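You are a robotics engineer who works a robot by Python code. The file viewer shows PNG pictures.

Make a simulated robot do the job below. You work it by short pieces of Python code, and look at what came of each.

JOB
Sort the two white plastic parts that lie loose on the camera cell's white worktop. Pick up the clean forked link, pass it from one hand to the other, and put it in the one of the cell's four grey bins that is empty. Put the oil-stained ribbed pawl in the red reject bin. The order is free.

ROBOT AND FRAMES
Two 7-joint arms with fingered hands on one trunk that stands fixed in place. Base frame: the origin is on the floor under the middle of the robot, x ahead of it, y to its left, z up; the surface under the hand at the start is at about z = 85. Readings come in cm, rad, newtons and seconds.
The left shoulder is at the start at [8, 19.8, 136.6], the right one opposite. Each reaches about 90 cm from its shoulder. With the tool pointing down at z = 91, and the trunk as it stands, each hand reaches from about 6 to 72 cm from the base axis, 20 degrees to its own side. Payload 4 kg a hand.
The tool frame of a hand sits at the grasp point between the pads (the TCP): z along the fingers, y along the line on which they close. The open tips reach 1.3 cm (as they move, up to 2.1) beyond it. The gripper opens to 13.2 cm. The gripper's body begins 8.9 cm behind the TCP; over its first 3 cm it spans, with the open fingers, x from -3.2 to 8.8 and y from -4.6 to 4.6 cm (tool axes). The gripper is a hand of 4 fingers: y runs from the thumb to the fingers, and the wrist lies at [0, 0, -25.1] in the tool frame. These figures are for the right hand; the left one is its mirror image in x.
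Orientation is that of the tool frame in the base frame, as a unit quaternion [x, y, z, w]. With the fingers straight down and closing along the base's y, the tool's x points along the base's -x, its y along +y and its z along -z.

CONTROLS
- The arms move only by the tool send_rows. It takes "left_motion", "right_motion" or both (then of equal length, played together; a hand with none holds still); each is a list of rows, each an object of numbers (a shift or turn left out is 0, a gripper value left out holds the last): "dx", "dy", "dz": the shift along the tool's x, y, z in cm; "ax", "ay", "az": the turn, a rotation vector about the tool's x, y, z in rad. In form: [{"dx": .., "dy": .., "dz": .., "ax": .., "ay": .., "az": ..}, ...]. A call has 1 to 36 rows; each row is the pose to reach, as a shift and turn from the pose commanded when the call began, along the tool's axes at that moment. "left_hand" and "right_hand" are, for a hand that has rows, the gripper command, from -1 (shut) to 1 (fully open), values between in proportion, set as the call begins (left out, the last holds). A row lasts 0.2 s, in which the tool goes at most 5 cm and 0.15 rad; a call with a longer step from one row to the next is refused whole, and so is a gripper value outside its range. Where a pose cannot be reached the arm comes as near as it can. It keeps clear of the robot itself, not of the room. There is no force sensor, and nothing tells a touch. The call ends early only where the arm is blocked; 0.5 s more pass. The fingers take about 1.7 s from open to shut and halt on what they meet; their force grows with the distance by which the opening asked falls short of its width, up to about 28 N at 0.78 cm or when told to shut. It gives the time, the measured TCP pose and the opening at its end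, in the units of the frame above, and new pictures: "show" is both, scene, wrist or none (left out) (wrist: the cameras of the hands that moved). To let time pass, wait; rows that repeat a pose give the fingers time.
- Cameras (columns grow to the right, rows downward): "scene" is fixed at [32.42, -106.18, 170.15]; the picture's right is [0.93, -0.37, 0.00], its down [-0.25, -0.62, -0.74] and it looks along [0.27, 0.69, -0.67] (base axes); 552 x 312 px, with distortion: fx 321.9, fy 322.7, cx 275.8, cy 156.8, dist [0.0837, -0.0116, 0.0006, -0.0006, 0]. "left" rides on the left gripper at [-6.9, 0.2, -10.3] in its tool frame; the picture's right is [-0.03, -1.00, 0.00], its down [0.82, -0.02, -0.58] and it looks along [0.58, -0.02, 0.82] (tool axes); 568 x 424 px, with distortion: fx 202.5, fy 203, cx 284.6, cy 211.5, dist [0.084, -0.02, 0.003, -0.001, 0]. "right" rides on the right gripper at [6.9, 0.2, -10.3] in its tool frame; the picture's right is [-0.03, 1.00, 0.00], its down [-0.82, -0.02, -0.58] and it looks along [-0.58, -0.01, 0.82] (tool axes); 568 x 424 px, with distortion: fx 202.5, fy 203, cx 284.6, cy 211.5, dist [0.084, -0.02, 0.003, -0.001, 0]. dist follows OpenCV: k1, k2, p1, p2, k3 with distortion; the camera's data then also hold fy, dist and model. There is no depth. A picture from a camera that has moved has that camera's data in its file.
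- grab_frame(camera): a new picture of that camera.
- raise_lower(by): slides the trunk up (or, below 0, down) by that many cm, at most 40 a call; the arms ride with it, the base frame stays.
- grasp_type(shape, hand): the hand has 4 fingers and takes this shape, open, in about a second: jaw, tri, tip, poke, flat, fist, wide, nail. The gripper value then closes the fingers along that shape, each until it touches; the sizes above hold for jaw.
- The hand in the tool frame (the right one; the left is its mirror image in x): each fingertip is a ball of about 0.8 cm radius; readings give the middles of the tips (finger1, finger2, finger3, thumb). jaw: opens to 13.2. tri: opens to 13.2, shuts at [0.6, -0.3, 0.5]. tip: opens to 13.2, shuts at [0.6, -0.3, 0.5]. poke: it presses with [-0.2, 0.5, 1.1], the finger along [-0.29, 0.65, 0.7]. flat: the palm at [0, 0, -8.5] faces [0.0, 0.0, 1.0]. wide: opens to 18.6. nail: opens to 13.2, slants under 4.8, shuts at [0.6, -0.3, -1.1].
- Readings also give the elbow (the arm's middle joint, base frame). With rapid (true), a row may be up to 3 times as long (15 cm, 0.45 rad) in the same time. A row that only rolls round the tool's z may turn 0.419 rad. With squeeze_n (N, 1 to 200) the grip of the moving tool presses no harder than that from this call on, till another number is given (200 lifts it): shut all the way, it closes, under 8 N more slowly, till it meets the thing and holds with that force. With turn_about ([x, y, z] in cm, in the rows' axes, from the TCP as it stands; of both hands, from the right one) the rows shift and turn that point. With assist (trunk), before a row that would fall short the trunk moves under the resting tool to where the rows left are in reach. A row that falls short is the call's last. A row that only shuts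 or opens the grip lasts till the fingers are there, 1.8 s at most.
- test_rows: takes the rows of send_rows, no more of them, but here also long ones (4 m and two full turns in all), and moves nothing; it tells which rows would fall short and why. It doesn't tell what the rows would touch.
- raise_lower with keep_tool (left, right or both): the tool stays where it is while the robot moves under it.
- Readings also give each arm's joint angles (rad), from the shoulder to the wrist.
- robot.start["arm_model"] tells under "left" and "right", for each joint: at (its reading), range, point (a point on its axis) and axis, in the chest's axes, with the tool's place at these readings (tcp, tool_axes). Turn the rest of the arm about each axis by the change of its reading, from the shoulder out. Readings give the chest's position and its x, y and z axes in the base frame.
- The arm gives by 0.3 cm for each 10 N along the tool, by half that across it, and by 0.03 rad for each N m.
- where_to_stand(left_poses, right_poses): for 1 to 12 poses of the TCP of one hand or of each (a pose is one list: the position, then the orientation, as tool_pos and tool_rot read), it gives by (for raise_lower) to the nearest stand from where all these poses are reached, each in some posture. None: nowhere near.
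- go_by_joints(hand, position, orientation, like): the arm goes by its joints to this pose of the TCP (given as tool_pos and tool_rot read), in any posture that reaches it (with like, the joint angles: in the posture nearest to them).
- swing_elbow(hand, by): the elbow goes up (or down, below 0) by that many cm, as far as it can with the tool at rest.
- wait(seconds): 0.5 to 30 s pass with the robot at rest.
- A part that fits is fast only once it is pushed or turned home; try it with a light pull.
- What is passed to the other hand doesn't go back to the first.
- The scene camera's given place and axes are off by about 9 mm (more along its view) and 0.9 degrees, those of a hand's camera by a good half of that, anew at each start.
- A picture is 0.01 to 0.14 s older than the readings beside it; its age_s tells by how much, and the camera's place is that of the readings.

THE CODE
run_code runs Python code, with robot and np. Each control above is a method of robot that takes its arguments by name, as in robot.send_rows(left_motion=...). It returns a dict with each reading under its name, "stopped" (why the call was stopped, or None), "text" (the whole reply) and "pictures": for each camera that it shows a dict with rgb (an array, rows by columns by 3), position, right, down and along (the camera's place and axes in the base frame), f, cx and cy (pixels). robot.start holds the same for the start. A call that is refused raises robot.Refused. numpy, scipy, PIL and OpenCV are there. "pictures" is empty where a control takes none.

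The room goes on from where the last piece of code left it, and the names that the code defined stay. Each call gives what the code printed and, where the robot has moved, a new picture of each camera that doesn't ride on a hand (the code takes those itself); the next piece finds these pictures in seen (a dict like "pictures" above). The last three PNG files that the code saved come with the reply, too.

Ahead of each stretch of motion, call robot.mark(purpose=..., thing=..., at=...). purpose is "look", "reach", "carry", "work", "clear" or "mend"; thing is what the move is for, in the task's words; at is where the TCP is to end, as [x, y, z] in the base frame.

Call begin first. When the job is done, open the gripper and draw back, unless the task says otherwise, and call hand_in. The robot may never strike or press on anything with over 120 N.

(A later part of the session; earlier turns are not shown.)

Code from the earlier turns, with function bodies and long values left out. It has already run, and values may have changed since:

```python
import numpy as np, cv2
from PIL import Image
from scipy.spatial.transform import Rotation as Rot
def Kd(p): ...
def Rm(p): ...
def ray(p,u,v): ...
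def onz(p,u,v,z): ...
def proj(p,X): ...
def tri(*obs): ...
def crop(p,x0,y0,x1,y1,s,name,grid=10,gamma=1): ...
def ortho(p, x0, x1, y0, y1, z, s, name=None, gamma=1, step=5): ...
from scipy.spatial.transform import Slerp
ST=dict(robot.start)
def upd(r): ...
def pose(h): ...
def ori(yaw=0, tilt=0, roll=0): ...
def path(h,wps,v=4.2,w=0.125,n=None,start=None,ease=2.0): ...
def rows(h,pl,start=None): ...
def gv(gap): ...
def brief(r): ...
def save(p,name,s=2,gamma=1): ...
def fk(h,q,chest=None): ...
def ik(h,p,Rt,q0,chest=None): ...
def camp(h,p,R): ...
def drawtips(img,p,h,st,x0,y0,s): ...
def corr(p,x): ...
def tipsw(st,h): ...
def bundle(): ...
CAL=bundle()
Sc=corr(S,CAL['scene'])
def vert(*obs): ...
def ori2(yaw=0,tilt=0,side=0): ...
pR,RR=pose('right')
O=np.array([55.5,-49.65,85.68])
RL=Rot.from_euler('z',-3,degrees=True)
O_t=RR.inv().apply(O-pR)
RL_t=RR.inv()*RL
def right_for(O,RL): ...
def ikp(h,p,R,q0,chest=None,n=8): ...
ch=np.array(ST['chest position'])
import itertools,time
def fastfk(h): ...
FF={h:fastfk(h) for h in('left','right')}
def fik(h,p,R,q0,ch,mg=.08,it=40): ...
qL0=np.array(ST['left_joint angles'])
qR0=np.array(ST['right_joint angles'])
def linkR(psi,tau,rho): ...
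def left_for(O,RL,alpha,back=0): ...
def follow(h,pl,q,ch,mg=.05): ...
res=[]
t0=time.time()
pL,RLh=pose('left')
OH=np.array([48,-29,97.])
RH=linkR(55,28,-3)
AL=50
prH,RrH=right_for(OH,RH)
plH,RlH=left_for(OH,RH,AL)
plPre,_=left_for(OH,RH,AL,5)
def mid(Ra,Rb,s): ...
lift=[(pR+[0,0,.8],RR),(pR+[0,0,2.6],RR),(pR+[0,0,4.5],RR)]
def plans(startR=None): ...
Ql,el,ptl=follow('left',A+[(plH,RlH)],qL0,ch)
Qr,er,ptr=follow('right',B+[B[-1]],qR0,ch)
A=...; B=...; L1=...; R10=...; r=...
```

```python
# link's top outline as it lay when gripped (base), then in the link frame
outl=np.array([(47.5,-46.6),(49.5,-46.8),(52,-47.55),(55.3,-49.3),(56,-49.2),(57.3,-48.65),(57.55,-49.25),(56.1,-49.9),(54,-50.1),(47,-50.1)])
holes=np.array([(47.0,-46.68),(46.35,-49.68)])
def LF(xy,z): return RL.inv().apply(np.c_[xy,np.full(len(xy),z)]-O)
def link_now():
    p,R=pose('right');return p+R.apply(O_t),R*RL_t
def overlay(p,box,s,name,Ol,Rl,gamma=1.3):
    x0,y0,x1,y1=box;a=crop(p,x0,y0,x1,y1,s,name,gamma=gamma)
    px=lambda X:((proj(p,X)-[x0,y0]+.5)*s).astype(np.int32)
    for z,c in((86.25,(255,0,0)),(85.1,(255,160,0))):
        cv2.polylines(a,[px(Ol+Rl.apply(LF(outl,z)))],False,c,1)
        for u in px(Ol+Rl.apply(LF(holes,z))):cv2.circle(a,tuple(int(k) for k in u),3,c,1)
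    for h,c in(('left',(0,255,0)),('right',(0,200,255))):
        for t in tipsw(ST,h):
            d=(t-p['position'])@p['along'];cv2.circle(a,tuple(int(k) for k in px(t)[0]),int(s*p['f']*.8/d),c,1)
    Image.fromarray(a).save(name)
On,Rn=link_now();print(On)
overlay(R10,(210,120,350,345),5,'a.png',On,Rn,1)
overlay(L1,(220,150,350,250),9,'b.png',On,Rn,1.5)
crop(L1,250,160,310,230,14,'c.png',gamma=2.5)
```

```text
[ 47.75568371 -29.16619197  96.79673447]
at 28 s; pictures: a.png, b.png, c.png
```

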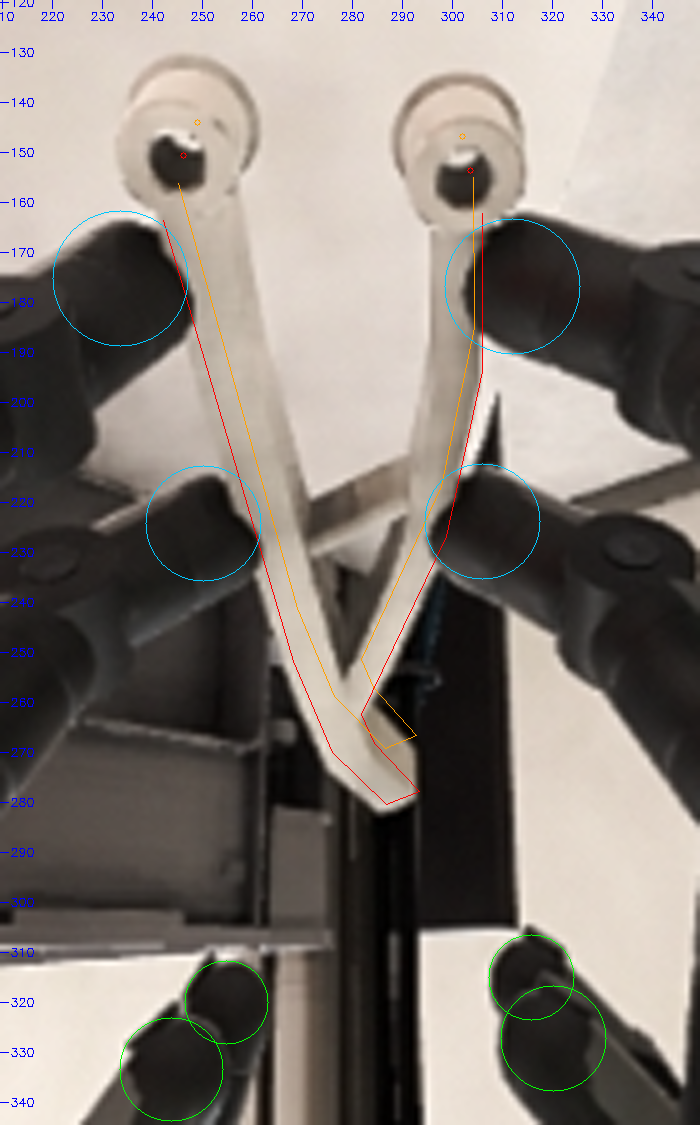

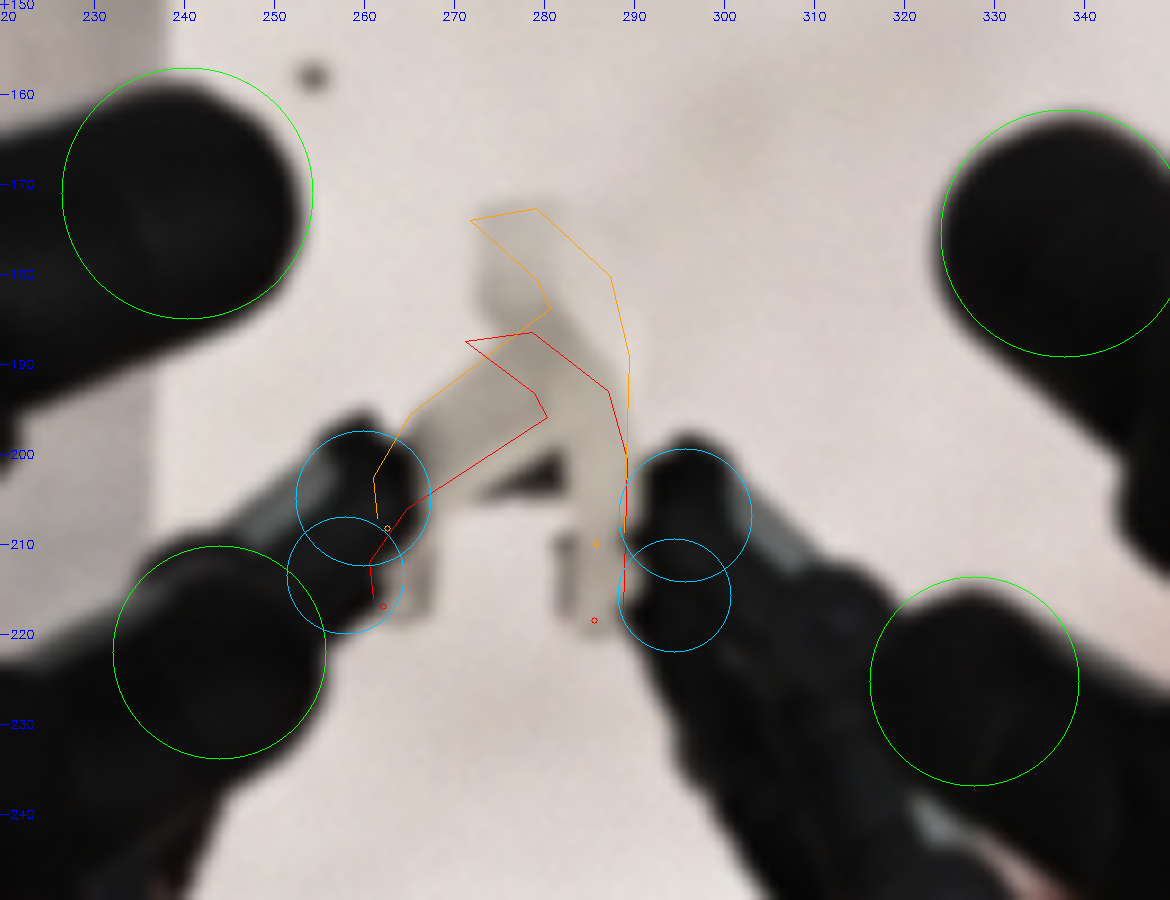

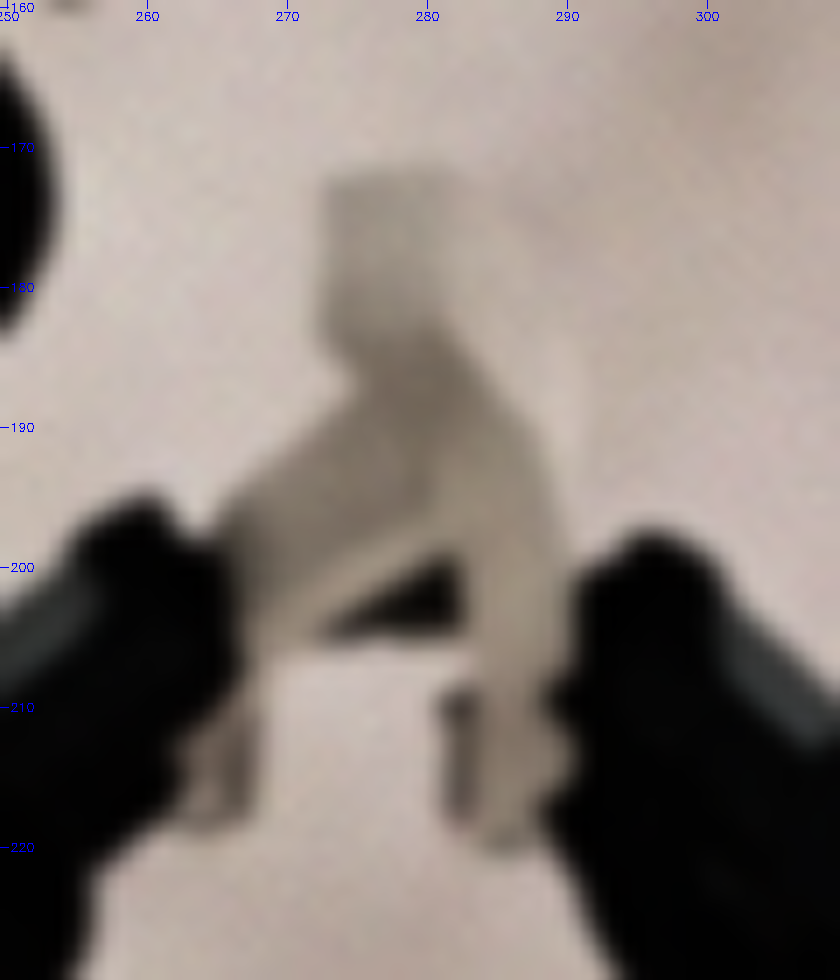

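```python
On,Rn=link_now();Ot=On+Rn.apply([-0.05,0,-0.05])
pT,RT=left_for(Ot,Rn,AL)
robot.mark(purpose='reach',thing='stem of the clean forked link, with the left hand',at=[float(x) for x in pT.round(1)])
r=upd(robot.send_rows(left_motion=rows('left',path('left',[(pT,RT)],n=4)),show='wrist'));brief(r)
L2=corr(r['pictures']['left'],CAL['left']);R11=corr(robot.grab_frame(camera='right')['pictures']['right'],CAL['right'])
On,Rn=link_now();print('left tips in link frame',Rn.inv().apply(tipsw(ST,'left')-On).round(2))
overlay(R11,(210,190,350,330),7,'a.png',On,Rn,.7)
overlay(L2,(220,150,350,280),8,'b.png',On,Rn,1.2)
```

```text
time 29.8
stopped None
left_tool_pos [48.62, -27.61, 97.07]
left_tool_rot [-0.446, 0.888, -0.067, -0.084]
left_finger_gap 3.95
left_fingertips [[-1.87, 2.75, 0.54], [1.77, 2.81, 0.51], [1.81, -2.84, 0.5], [-1.83, -2.82, 0.53]]
left_joint angles [-0.782, 0.972, 0.19, 0.817, 2.417, 2.436, -0.719]
left_elbow [29.51, -1.78, 112.89]
right_tool_pos [44.14, -33.27, 94.86]
right_tool_rot [-0.403, 0.882, 0.103, 0.222]
right_finger_gap 3.0
right_fingertips [[1.71, 2.22, 0.39], [-1.82, 2.02, 0.45], [-1.76, -1.8, 0.48], [1.91, -2.31, 0.39]]
right_joint angles [0.668, -0.539, 1.552, 1.068, 2.583, 2.649, -0.81]
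right_elbow [14.3, -24.13, 105.08]
chest position [0.19, -0.34, 125.64]
left tips in link frame [[ 2.78  2.99 -2.21]
 [ 0.02  3.05  0.16]
 [ 0.01 -2.6   0.22]
 [ 2.77 -2.58 -2.16]]
at 30 s; pictures: scene, a.png, b.png
```

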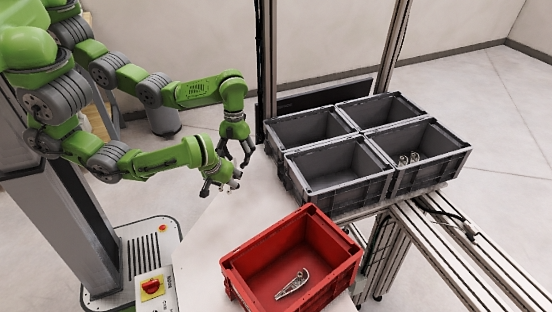

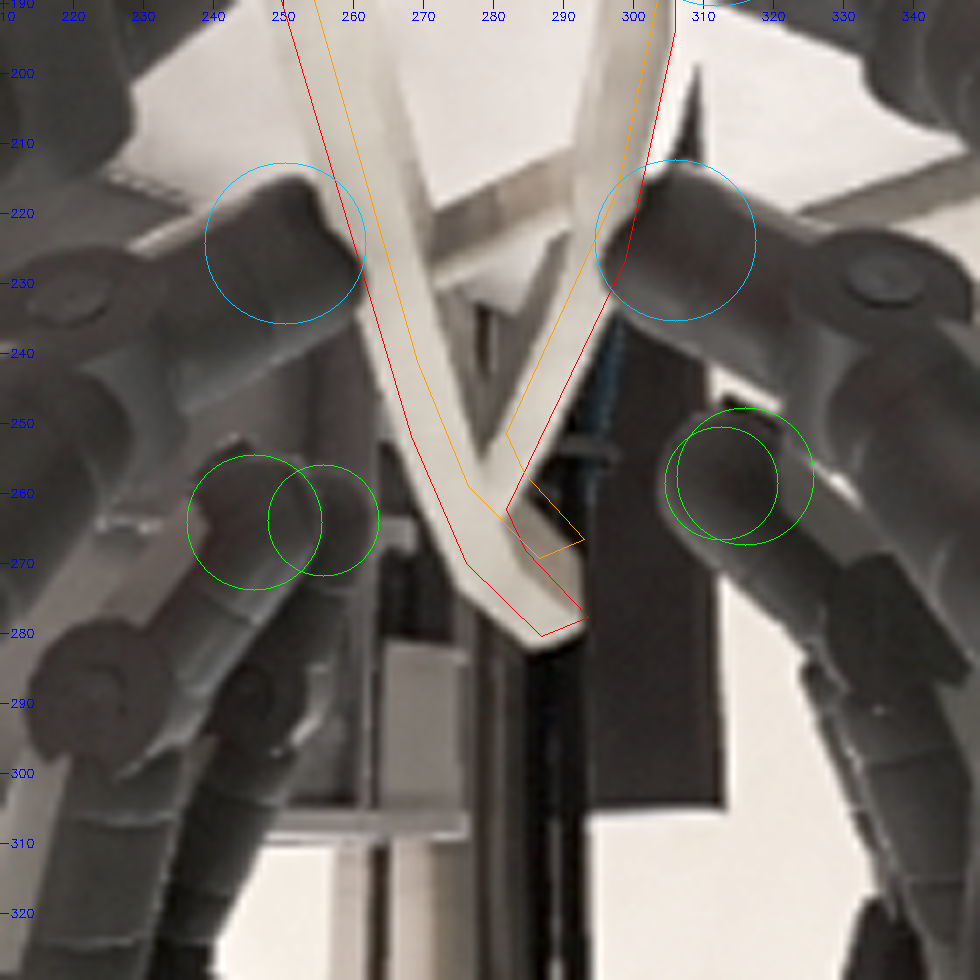

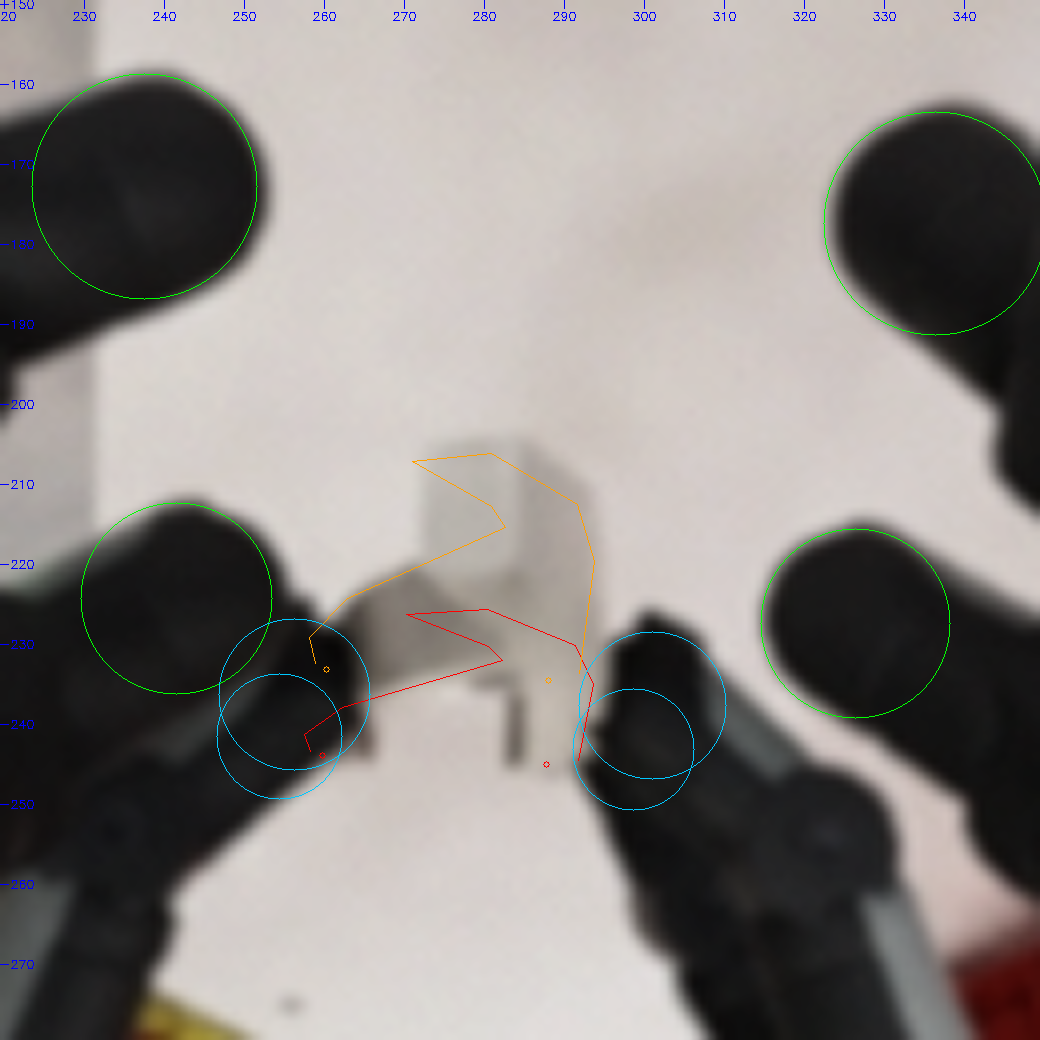

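```python
p,R=pose('left');p2=p+Rn.apply([0,-.3,-.33])
r=upd(robot.send_rows(left_motion=rows('left',[(p2,R)]),left_hand=gv(2.2)))
print('left tips in link frame',Rn.inv().apply(tipsw(ST,'left')-link_now()[0]).round(2))
r=upd(robot.send_rows(left_motion=[{}],left_hand=-1,squeeze_n=13,show='wrist'));brief(r)
L3=corr(r['pictures']['left'],CAL['left']);R12=corr(robot.grab_frame(camera='right')['pictures']['right'],CAL['right'])
On,Rn=link_now();print('left tips in link frame',Rn.inv().apply(tipsw(ST,'left')-On).round(2))
overlay(R12,(210,190,350,330),7,'a.png',On,Rn,.7)
overlay(L3,(220,150,350,280),8,'b.png',On,Rn,.8)
```

```text
left tips in link frame [[ 2.76  1.94 -2.53]
 [ 0.01  2.06 -0.24]
 [ 0.01 -2.24 -0.2 ]
 [ 2.69 -2.2  -2.49]]
time 32.4
stopped None
left_tool_pos [49.1, -27.72, 96.77]
left_tool_rot [-0.447, 0.888, -0.066, -0.083]
left_finger_gap 0.01
left_fingertips [[-1.73, 0.65, 0.63], [1.82, 1.23, 0.62], [1.82, -1.06, 0.52], [-1.74, -0.59, 0.58]]
left_joint angles [-0.777, 0.991, 0.169, 0.803, 2.436, 2.407, -0.705]
left_elbow [29.75, -2.08, 113.02]
right_tool_pos [44.14, -33.29, 94.84]
right_tool_rot [-0.403, 0.882, 0.103, 0.222]
right_finger_gap 3.0
right_fingertips [[1.71, 2.22, 0.39], [-1.82, 2.02, 0.45], [-1.76, -1.8, 0.48], [1.86, -2.16, 0.42]]
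right_joint angles [0.668, -0.538, 1.55, 1.068, 2.581, 2.649, -0.81]
right_elbow [14.3, -24.13, 105.08]
chest position [0.2, -0.34, 125.64]
left tips in link frame [[ 2.67  0.46 -2.54]
 [-0.04  1.04 -0.25]
 [ 0.03 -1.25 -0.17]
 [ 2.72 -0.78 -2.51]]
at 32 s; pictures: scene, a.png, b.png
```

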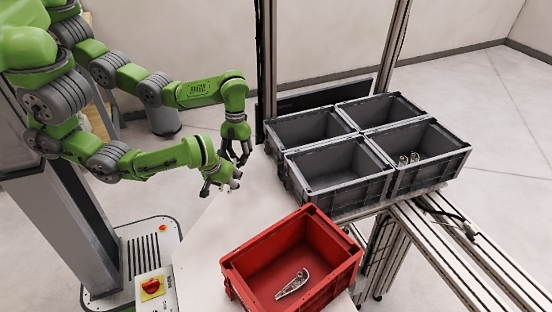

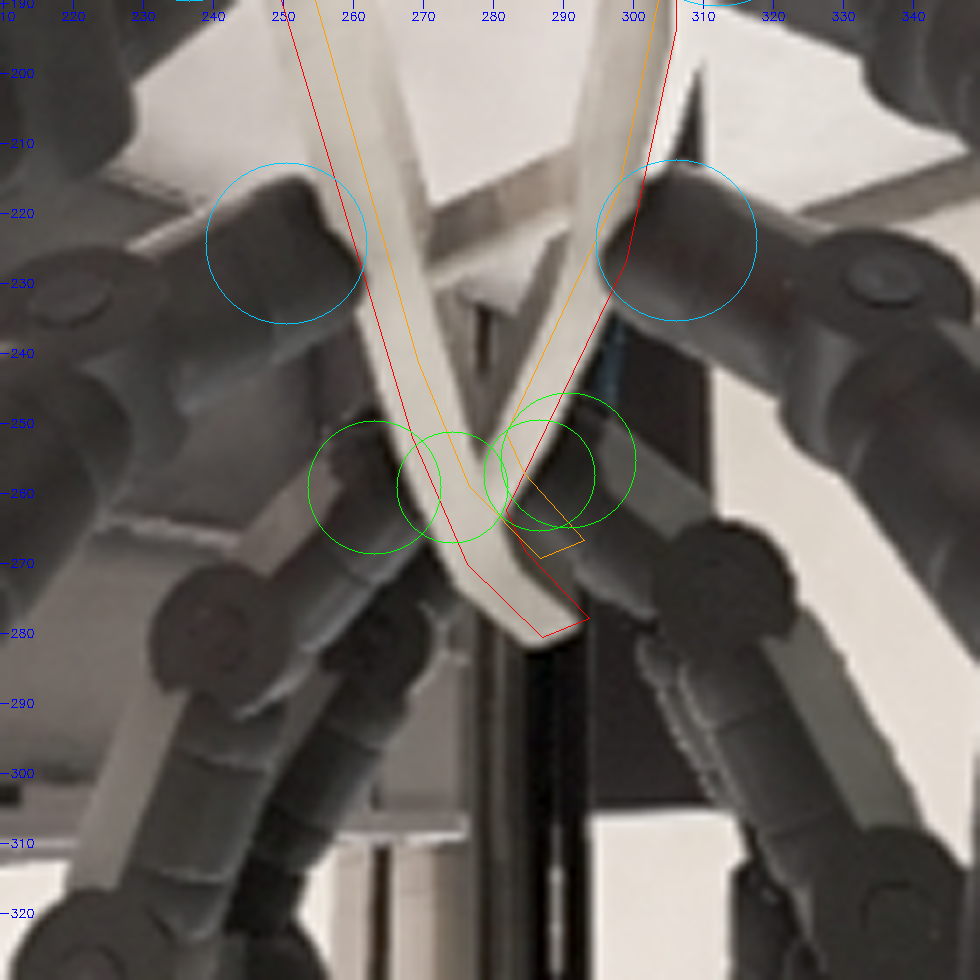

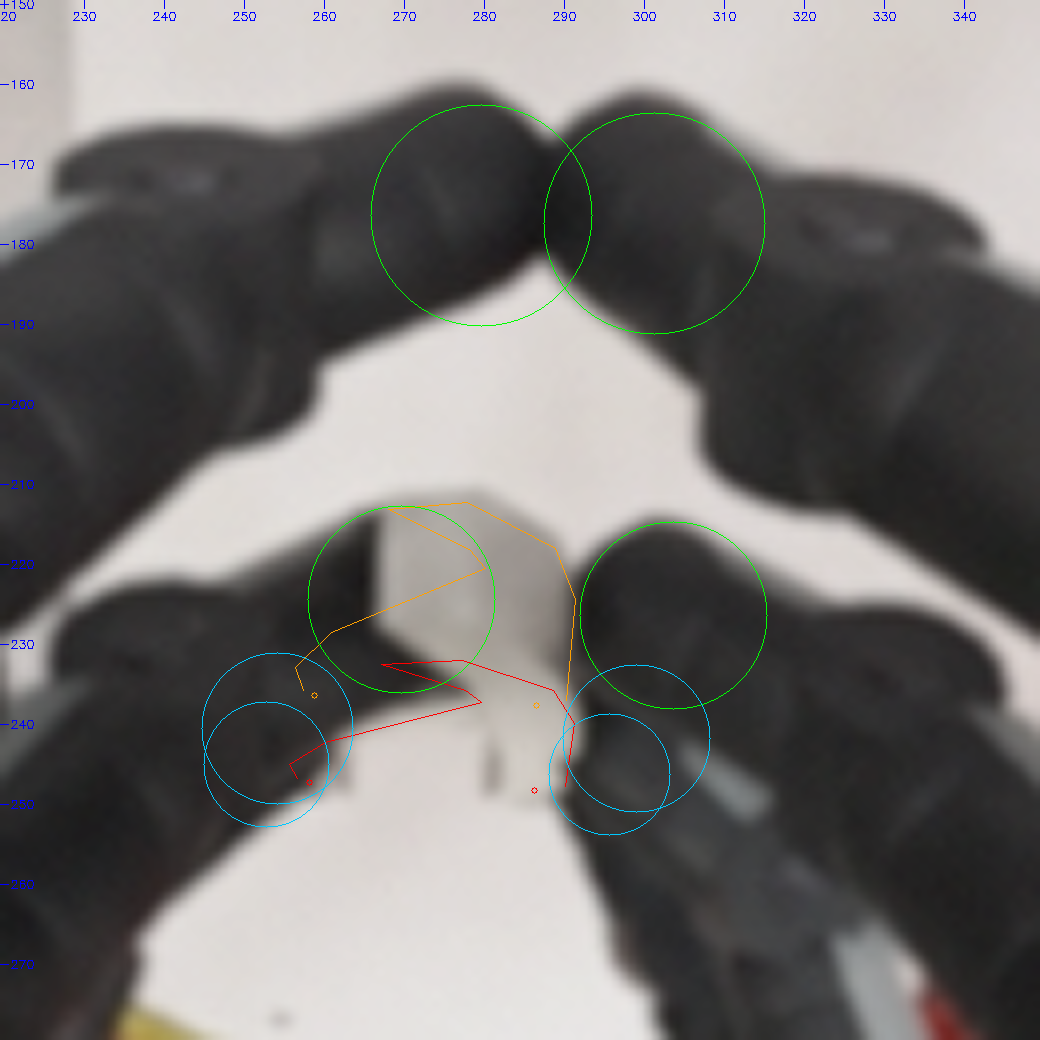

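```python
r=upd(robot.wait(seconds=0.5));brief(r)
L3=corr(robot.grab_frame(camera='left')['pictures']['left'],CAL['left']);R12=corr(robot.grab_frame(camera='right')['pictures']['right'],CAL['right'])
On,Rn=link_now();print('left tips in link frame',Rn.inv().apply(tipsw(ST,'left')-On).round(2))
overlay(R12,(210,190,350,330),7,'a.png',On,Rn,.7)
overlay(L3,(220,150,350,280),8,'b.png',On,Rn,.8)
```

```text
time 32.9
stopped None
left_tool_pos [49.09, -27.71, 96.74]
left_tool_rot [-0.445, 0.889, -0.065, -0.083]
left_finger_gap 0.01
left_fingertips [[-1.8, 0.55, 0.5], [1.77, 1.01, 0.48], [1.85, -0.85, 0.38], [-1.81, -0.5, 0.54]]
left_joint angles [-0.777, 0.991, 0.169, 0.803, 2.436, 2.407, -0.707]
left_elbow [29.75, -2.08, 113.02]
right_tool_pos [44.15, -33.29, 94.86]
right_tool_rot [-0.403, 0.882, 0.103, 0.222]
right_finger_gap 3.0
right_fingertips [[1.71, 2.22, 0.39], [-1.82, 2.02, 0.45], [-1.76, -1.8, 0.48], [1.86, -2.16, 0.42]]
right_joint angles [0.668, -0.538, 1.55, 1.068, 2.583, 2.649, -0.81]
right_elbow [14.3, -24.13, 105.08]
chest position [0.2, -0.34, 125.64]
left tips in link frame [[ 2.79  0.38 -2.53]
 [ 0.07  0.85 -0.22]
 [ 0.07 -1.01 -0.08]
 [ 2.77 -0.67 -2.56]]
at 33 s; pictures: scene, a.png, b.png
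```

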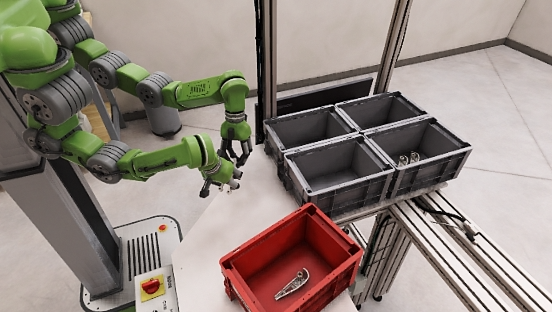

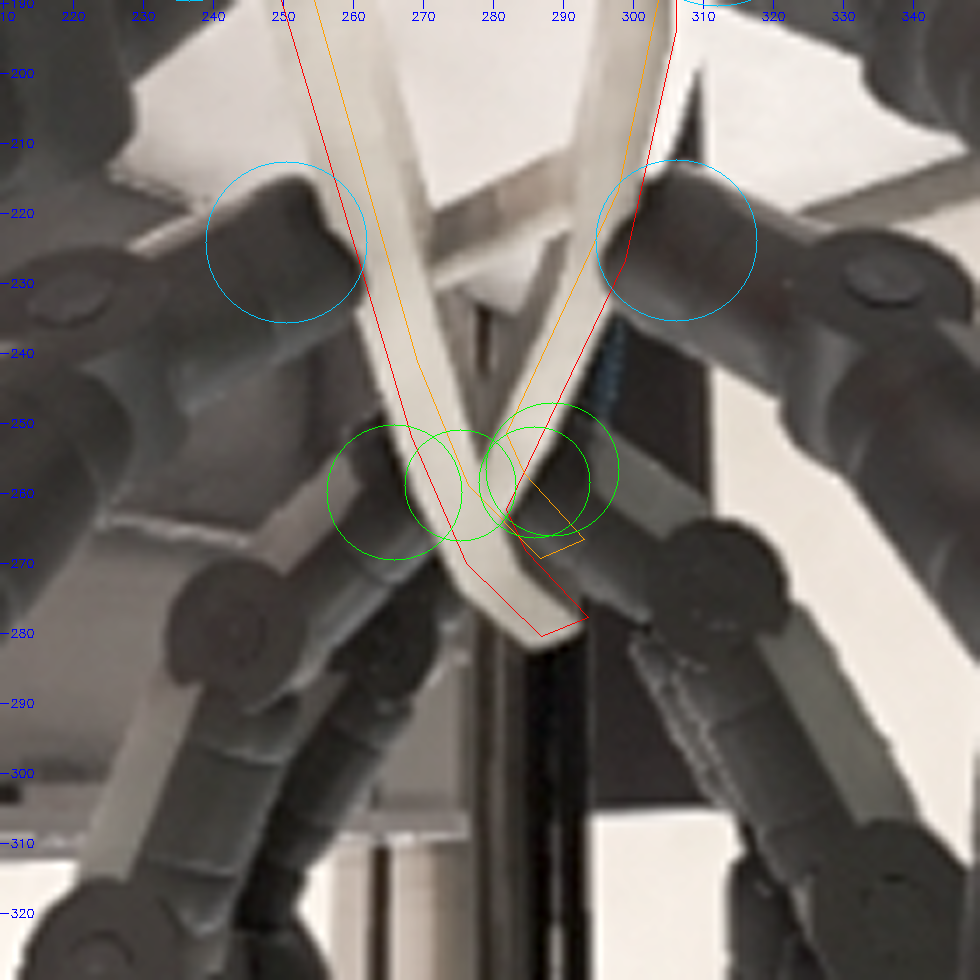

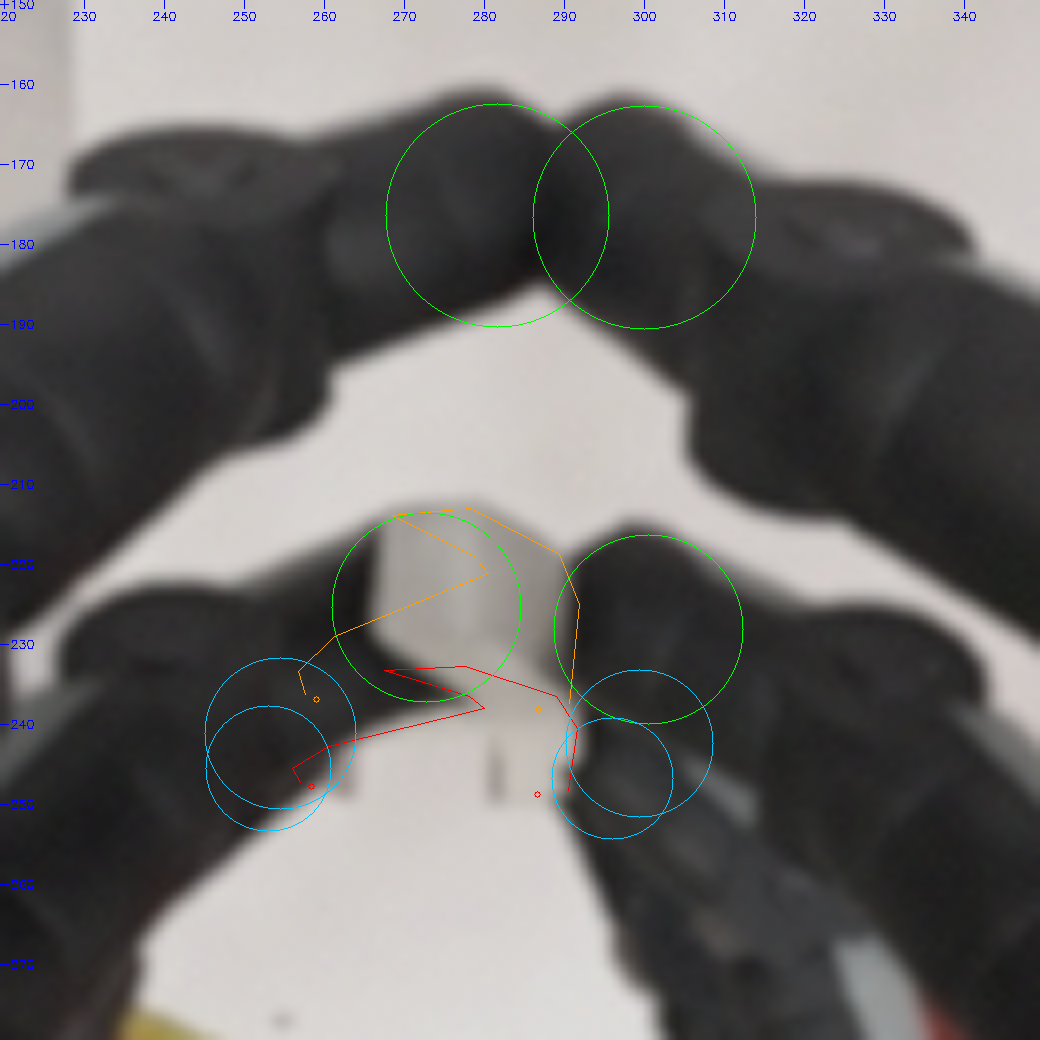

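```python
pl0,Rl0=pose('left');On,Rn=link_now()
O_l=Rl0.inv().apply(On-pl0);RL_l=Rl0.inv()*Rn
robot.mark(purpose='clear',thing='clean forked link, now in the left hand',at=[40,-43,99])
r=upd(robot.send_rows(right_motion=[{}],right_hand=gv(6.5),show='wrist'));brief(r)
R13=corr(r['pictures']['right'],CAL['right']);L4=corr(robot.grab_frame(camera='left')['pictures']['left'],CAL['left'])
overlay(R13,(180,110,380,330),5,'a.png',On,Rn,1)
overlay(L4,(220,150,350,280),8,'b.png',On,Rn,1)
p,R=pose('right')
plr=path('right',[(p+R.apply([0.5,0,-4]),R),((40,-43,99),ori(40,26))])
print(robot.test_rows(right_motion=rows('right',plr))['text'])
def ony(p,u,v,y):
    o,d=ray(p,u,v);return o+d*(y-o[1])/d[1]
for uv in [(201.7,27),(202,37.3),(208,37)]: print(np.array([52.89,-1.39,117.57])-ony(Sc,*uv,-1.4))
```

```text
time 34.4
stopped None
left_tool_pos [49.1, -27.72, 96.75]
left_tool_rot [-0.447, 0.888, -0.066, -0.083]
left_finger_gap 0.01
left_fingertips [[-1.8, 0.55, 0.5], [1.77, 1.01, 0.48], [1.82, -0.79, 0.38], [-1.81, -0.5, 0.54]]
left_joint angles [-0.777, 0.991, 0.169, 0.803, 2.436, 2.407, -0.705]
left_elbow [29.75, -2.08, 113.02]
right_tool_pos [44.14, -33.28, 94.86]
right_tool_rot [-0.403, 0.882, 0.103, 0.222]
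right_finger_gap 6.43
right_fingertips [[1.78, 3.95, 0.43], [-1.82, 4.0, 0.49], [-1.78, -3.98, 0.5], [1.89, -4.03, 0.48]]
right_joint angles [0.668, -0.539, 1.552, 1.068, 2.583, 2.649, -0.81]
right_elbow [14.3, -24.13, 105.08]
chest position [0.2, -0.34, 125.64]
right hand would fall short: row 3, 4, 5 (row 3: joint 3, 6 at its end (1 is at the shoulder); short by 4.3 cm and 0.087 rad; the last pose is in reach with the trunk moved by 5.0 cm; with assist the robot looks for a place from which the rows are in reach)
right fingertips at the last pose, as now bent (base frame): [[36.5, -40.7, 97.9], [38.9, -38.6, 99.5], [44.1, -44.7, 99.5], [41.5, -46.9, 97.9]]
[ 4.31409562e+00  1.00000000e-02 -1.37374926e+01]
[ 4.74591862e+00  1.00000000e-02 -1.06005969e+01]
[ 2.83469857e+00  1.00000000e-02 -1.04344470e+01]
at 34 s; pictures: scene, a.png, b.png
```

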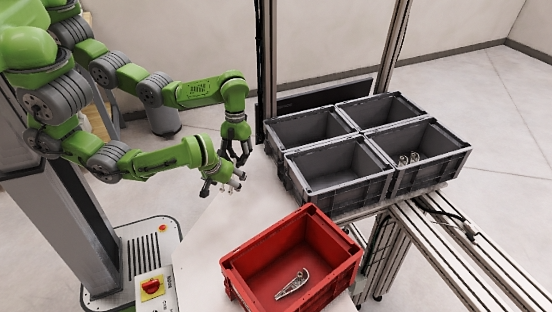

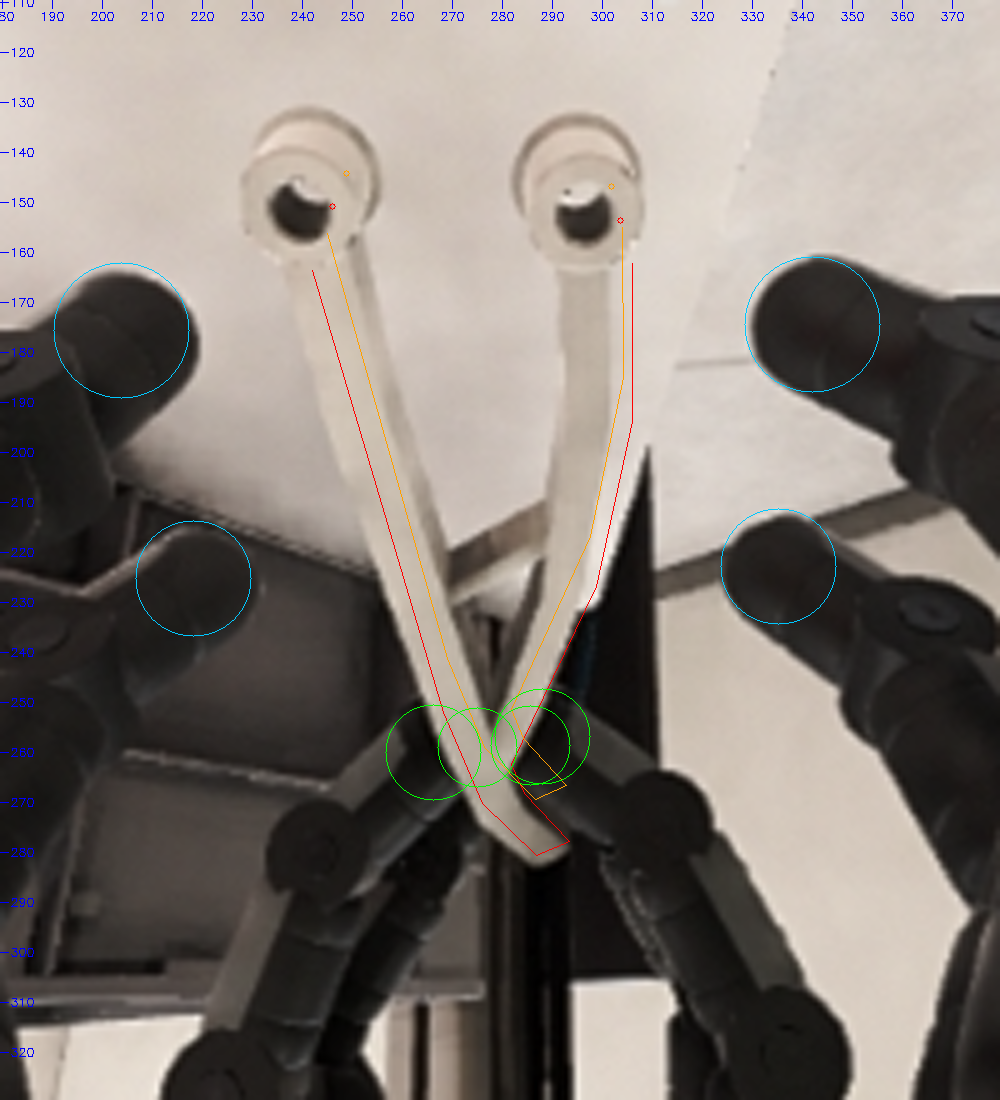

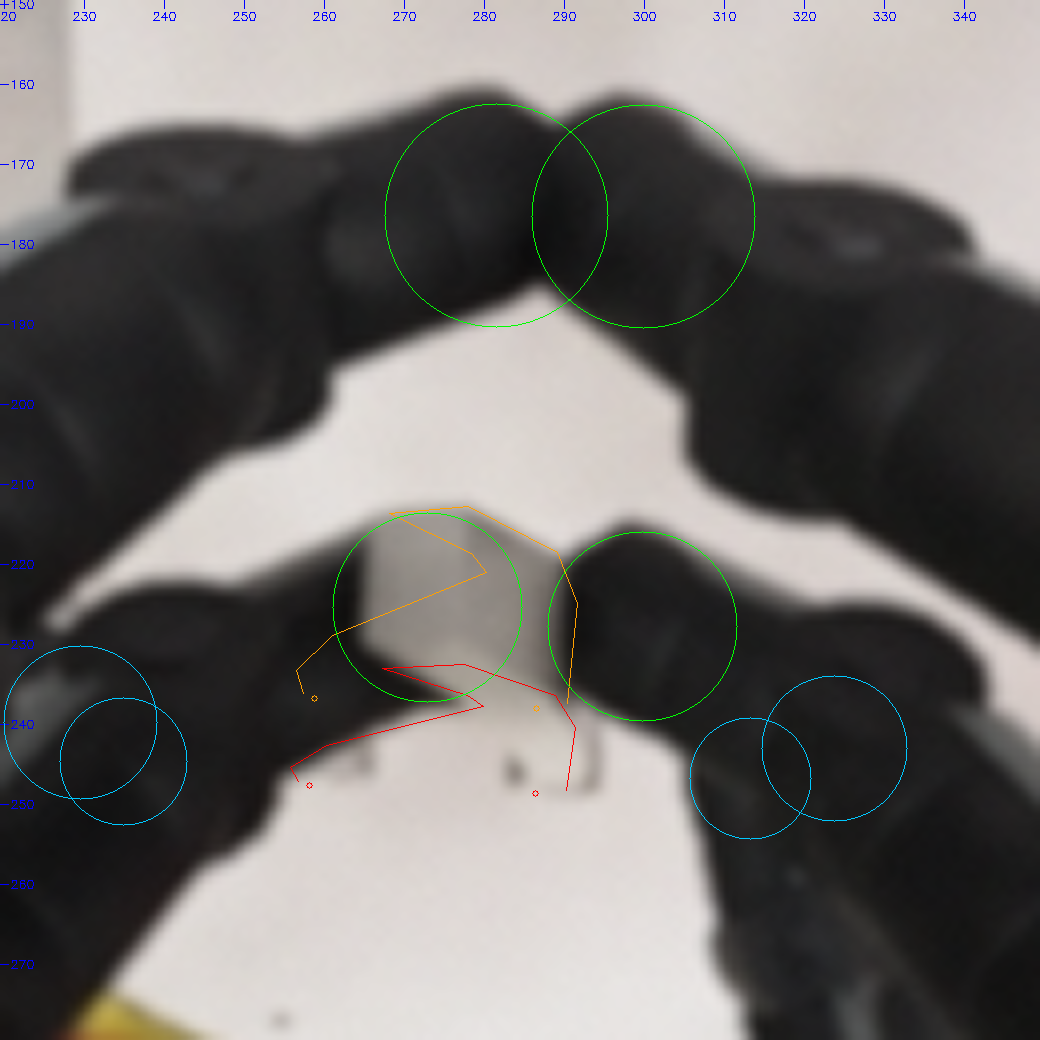

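```python
p,R=pose('right')
for tgt,Rt in [((42,-44,98),ori(25,26)),((43,-45,98),ori(20,24)),((42,-43,97),ori(30,28))]:
    plr=path('right',[(p+R.apply([1.5,0,-2.3]),mid(R,Rt,.1)),(tgt,Rt)])
    print(tgt,len(plr),robot.test_rows(right_motion=rows('right',plr))['text'].split('\n')[0][:160])
ch=np.array(ST['chest position']);SH=FF['left'](np.array(ST['left_joint angles']),ch)[2][1];print('shoulder',SH)
# hand's underside points (left tool frame)
def seg(a,b,n=8): return np.linspace(a,b,n)
under=np.vstack([seg((4.8,y,-10.3),(4.8,y,-14)) for y in(-1,1)]+[seg((3.4,y,-14),(3.4,y,-8.9)) for y in(-4.6,0,4.6)]+[seg((3.1,y,-8.9),(3.1,y*1.25,-4.8)) for y in(-4.6,4.6)]+[seg((3.1,y,-4.8),(2.7,y*.5,.5)) for y in(-5.7,5.7)]+[seg((3.6,0,-14),(4.5,0,-25))])
def boxd(X,lo,hi): return np.linalg.norm(np.maximum(0,np.maximum(np.array(lo)-X,X-np.array(hi))),axis=1).min()
def clear(p,R):
    X=p+R.apply(np.vstack([under,under*[-1,1,1]]))
    return [round(boxd(X,*b),1) for b in [((63.1,-52,85),(64.6,-12.7,99.7)),((63.1,-52,85),(66.1,-12.7,98.3)),((63,-14.3,85),(93,-12.7,99.7)),((63,-34,85),(93,-30.7,99.7))]]
def linkpts(p,R):
    O_=p+R.apply(O_l);R_l=R*RL_l
    return np.vstack([O_+R_l.apply(LF(np.vstack([outl,holes-[.62,0]]),z)) for z in(86.25,85.1)])
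out=[]
for yaw,t,x,y,side in itertools.product([0,-5,-10,-15],[38,41,44,47,50,54],[73,74,75,76,77,78],[-22,-23],[0]):
    Rp=ori2(yaw,t,side);p=np.array([x,y,97.]);p[2]+=85.6-linkpts(p,Rp)[:,2].min()
    W=p-Rp.apply([0,0,25.1]);d=np.linalg.norm(W-SH);c=clear(p,Rp);post=np.linalg.norm(W[:2]-[63.5,-9])
    if d<64.2 and post>11: out.append((min(c),yaw,t,p.round(1),c,d.round(1),post.round(1),linkpts(p,Rp)[[10,11]].mean(0).round(1)))
out.sort(key=lambda a:-a[0])
for a in out[:14]:print(*a)
```

```text
(42, -44, 98) 6 every row is in reach
(43, -45, 98) 7 every row is in reach
(42, -43, 97) 6 every row is in reach
shoulder [  7.90866841  19.77059238 125.62810796]
1.4 -5 44 [ 74. -22.  97.] [np.float64(1.4), np.float64(1.4), np.float64(1.5), np.float64(3.5)] 64.1 13.4 [ 71.4 -20.6  86. ]
1.1 -10 41 [ 74.  -22.   96.9] [np.float64(1.6), np.float64(1.3), np.float64(1.1), np.float64(4.0)] 64.0 11.6 [ 70.9 -20.3  86. ]
1.1 -10 44 [ 74. -22.  97.] [np.float64(1.3), np.float64(1.1), np.float64(1.1), np.float64(4.0)] 63.3 12.0 [ 71.5 -20.4  86. ]
1.1 -10 44 [ 74. -23.  97.] [np.float64(1.3), np.float64(1.1), np.float64(2.1), np.float64(3.0)] 63.9 12.8 [ 71.5 -21.4  86. ]
1.1 -10 44 [ 75. -22.  97.] [np.float64(1.4), np.float64(1.8), np.float64(1.1), np.float64(4.0)] 64.1 11.5 [ 72.5 -20.4  86. ]
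1.0 -10 47 [ 76. -22.  97.] [np.float64(1.0), np.float64(2.2), np.float64(1.1), np.float64(4.0)] 64.2 11.3 [ 74.1 -20.5  85.9]
1.0 -15 41 [ 74.  -23.   96.9] [np.float64(1.4), np.float64(1.0), np.float64(1.7), np.float64(3.4)] 64.0 11.1 [ 71.1 -21.1  86. ]
0.9 -5 47 [ 74. -22.  97.] [np.float64(0.9), np.float64(1.1), np.float64(1.5), np.float64(3.5)] 63.5 13.8 [ 72.  -20.7  85.9]
0.9 -5 47 [ 74. -23.  97.] [np.float64(0.9), np.float64(1.1), np.float64(2.5), np.float64(2.5)] 64.1 14.6 [ 72.  -21.7  85.9]
0.9 -10 47 [ 75. -22.  97.] [np.float64(0.9), np.float64(1.5), np.float64(1.1), np.float64(4.0)] 63.4 11.8 [ 73.1 -20.5  85.9]
0.9 -10 47 [ 75. -23.  97.] [np.float64(0.9), np.float64(1.5), np.float64(2.1), np.float64(3.0)] 64.0 12.7 [ 73.1 -21.5  85.9]
0.9 -15 47 [ 75. -23.  97.] [np.float64(0.9), np.float64(1.3), np.float64(1.7), np.float64(3.6)] 63.3 11.2 [ 73.2 -21.4  85.9]
0.8 -5 41 [ 73.  -22.   96.9] [np.float64(1.1), np.float64(0.8), np.float64(1.5), np.float64(3.5)] 64.0 13.5 [ 69.8 -20.6  86. ]
0.8 -10 47 [ 74. -22.  97.] [np.float64(0.9), np.float64(0.8), np.float64(1.1), np.float64(4.0)] 62.7 12.4 [ 72.1 -20.5  85.9]
at 34 s; pictures: scene
```

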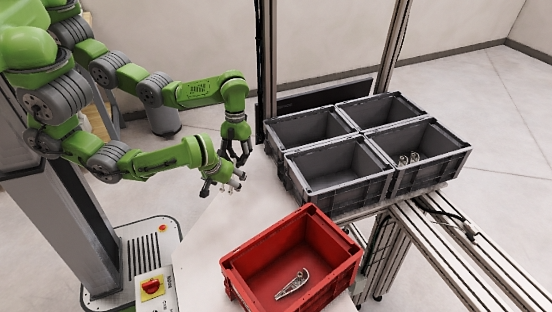

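```python
RP=ori2(-7,47,0);PP=np.array([75.2,-22.3,97.5]);PA=np.array([75.0,-22.3,111.5])
pl0,Rl0=pose('left');p,R=pose('right');Rt=ori(25,26)
A=path('left',[((51.5,-26.5,102.5),mid(Rl0,RP,.17)),((58,-24.3,110.5),mid(Rl0,RP,.55)),((67,-22.8,113.8),mid(Rl0,RP,.88)),(PA,RP)],v=3.3,w=.105,ease=2.5)
B=path('right',[(p+R.apply([1.5,0,-2.3]),mid(R,Rt,.1)),((42,-44,98),Rt)])
A=[(pl0,Rl0)]*3+A;B=B+[B[-1]]*(len(A)-len(B));print(len(A))
print(robot.test_rows(left_motion=rows('left',A),right_motion=rows('right',B))['text'])
print(robot.test_rows(left_motion=rows('left',A+[(PP,RP)]))['text'].split('\n')[0],clear(PP,RP),linkpts(PP,RP)[:,2].min())
Ql,el,ptl=follow('left',A,np.array(ST['left_joint angles']),ch)
for (a,Ra),(b,Rb_),q,pt in zip(A,B,Ql,ptl):
    cam=a+Ra.apply([[-8.8,2,-11],[-8.8,-2,-11],[0,5.5,-5],[0,5,-12]]);lp=linkpts(a,Ra)
    tips=b+Rb_.apply(ST['right_fingertips'])
    print(a.round(0),q.round(2),'post',np.linalg.norm(pt[5][:2]-[63.5,-9]).round(0),np.linalg.norm(cam[:,:2]-[63.5,-9],axis=1).min().round(0),'link-rim',round(boxd(lp,(63.1,-52,85),(66.1,-12.7,99.7)),1),'link-rtips',np.linalg.norm(lp[:,None]-tips,axis=2).min().round(1),'hand',min(clear(a,Ra)))
```

```text
20
every row is in reach
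left fingertips at the last pose, as now bent (base frame): [[76.7, -22.0, 112.6], [74.3, -21.2, 110.0], [74.0, -23.0, 110.0], [76.6, -23.0, 112.6]]
right fingertips at the last pose, as now bent (base frame): [[39.1, -40.8, 96.9], [42.1, -39.4, 98.5], [45.5, -46.7, 98.5], [42.5, -48.1, 96.9]]
every row is in reach [np.float64(1.3), np.float64(2.1), np.float64(1.6), np.float64(3.4)] 86.05010861844531
[ 49. -28.  97.] [-0.78  1.02  0.15  0.78  2.45  2.38 -0.69] post 18.0 13.0 link-rim 14.5 link-rtips 2.2 hand 7.3
[ 49. -28.  97.] [-0.78  1.02  0.15  0.78  2.45  2.38 -0.69] post 18.0 13.0 link-rim 14.5 link-rtips 3.1 hand 7.3
[ 49. -28.  97.] [-0.78  1.02  0.15  0.78  2.45  2.38 -0.69] post 18.0 13.0 link-rim 14.5 link-rtips 4.1 hand 7.3
[ 49. -28.  97.] [-0.78  1.02  0.16  0.78  2.43  2.39 -0.71] post 19.0 13.0 link-rim 14.3 link-rtips 5.2 hand 7.3
[ 50. -27.  99.] [-0.78  1.03  0.19  0.76  2.36  2.43 -0.79] post 19.0 12.0 link-rim 13.7 link-rtips 5.3 hand 7.7
[ 51. -27. 101.] [-0.79  1.05  0.24  0.73  2.25  2.48 -0.91] post 20.0 12.0 link-rim 12.9 link-rtips 5.9 hand 8.1
[ 52. -26. 103.] [-0.8   1.07  0.29  0.7   2.17  2.49 -1.02] post 20.0 11.0 link-rim 12.3 link-rtips 6.9 hand 8.0
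[ 53. -26. 105.] [-0.81  1.08  0.32  0.67  2.11  2.49 -1.11] post 21.0 11.0 link-rim 11.9 link-rtips 8.4 hand 8.3
[ 54. -25. 107.] [-0.82  1.09  0.35  0.66  2.05  2.47 -1.19] post 21.0 11.0 link-rim 11.7 link-rtips 10.1 hand 9.1
[ 56. -25. 108.] [-0.82  1.09  0.38  0.65  2.02  2.43 -1.26] post 21.0 11.0 link-rim 11.2 link-rtips 11.9 hand 10.1
[ 57. -25. 110.] [-0.82  1.09  0.39  0.65  1.99  2.39 -1.32] post 21.0 10.0 link-rim 10.8 link-rtips 13.9 hand 11.0
[ 58. -24. 111.] [-0.82  1.08  0.4   0.67  1.98  2.32 -1.38] post 21.0 10.0 link-rim 9.2 link-rtips 16.0 hand 11.6
[ 60. -24. 112.] [-0.82  1.08  0.4   0.68  1.99  2.25 -1.42] post 21.0 10.0 link-rim 7.4 link-rtips 18.3 hand 11.6
[ 62. -23. 113.] [-0.81  1.08  0.39  0.7   2.01  2.16 -1.47] post 20.0 10.0 link-rim 5.4 link-rtips 20.8 hand 11.4
[ 64. -23. 113.] [-0.79  1.08  0.37  0.72  2.04  2.06 -1.5 ] post 19.0 9.0 link-rim 3.5 link-rtips 23.5 hand 11.5
[ 66. -23. 114.] [-0.77  1.09  0.34  0.73  2.08  1.94 -1.53] post 18.0 8.0 link-rim 2.9 link-rtips 26.4 hand 11.8
[ 69. -23. 113.] [-0.74  1.13  0.27  0.71  2.16  1.79 -1.52] post 16.0 8.0 link-rim 2.6 link-rtips 29.6 hand 11.9
[ 73. -22. 112.] [-0.71  1.2   0.18  0.65  2.23  1.62 -1.48] post 14.0 8.0 link-rim 4.2 link-rtips 32.8 hand 11.7
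[ 74. -22. 112.] [-0.69  1.26  0.11  0.6   2.28  1.5  -1.45] post 13.0 8.0 link-rim 6.1 link-rtips 34.7 hand 11.0
[ 75. -22. 112.] [-0.68  1.28  0.09  0.58  2.29  1.46 -1.44] post 13.0 8.0 link-rim 6.7 link-rtips 35.3 hand 10.7
at 34 s; pictures: scene
```

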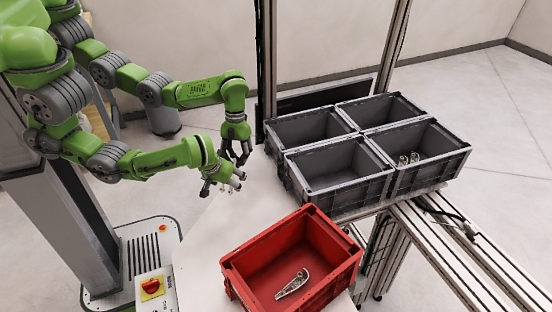

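```python
robot.mark(purpose='carry',thing='clean forked link to the empty grey bin',at=[75.2,-22.3,97.5])
r=upd(robot.send_rows(left_motion=rows('left',A),right_motion=rows('right',B),show='both'));brief(r)
L5=corr(r['pictures']['left'],CAL['left']);S2=corr(r['pictures']['scene'],CAL['scene'])
save(L5,'a.png',2,.6)
p,R=pose('left')
overlay(S2,(240,30,380,170),8,'b.png',p+R.apply(O_l),R*RL_l,.7)
ortho(L5,58,125,-55,-5,85.5,14,'c.png',gamma=.5)
```

```text
time 38.9
stopped None
left_tool_pos [75.13, -22.4, 111.66]
left_tool_rot [0.057, 0.915, -0.022, 0.398]
left_finger_gap 0.01
left_fingertips [[-1.8, 0.55, 0.5], [1.77, 1.01, 0.48], [1.82, -0.79, 0.38], [-1.81, -0.5, 0.54]]
left_joint angles [-0.684, 1.255, 0.138, 0.572, 2.285, 1.492, -1.461]
left_elbow [33.57, -1.24, 120.77]
right_tool_pos [42.09, -43.95, 98.21]
right_tool_rot [-0.214, 0.951, 0.046, 0.22]
right_finger_gap 6.45
right_fingertips [[1.78, 3.95, 0.43], [-1.82, 4.0, 0.49], [-1.78, -3.98, 0.5], [1.89, -4.03, 0.48]]
right_joint angles [0.874, -0.38, 1.506, 1.084, 2.443, 2.745, -0.675]
right_elbow [14.7, -27.63, 105.61]
chest position [0.33, -0.16, 125.26]
at 39 s; pictures: scene, a.png, b.png, c.png
```

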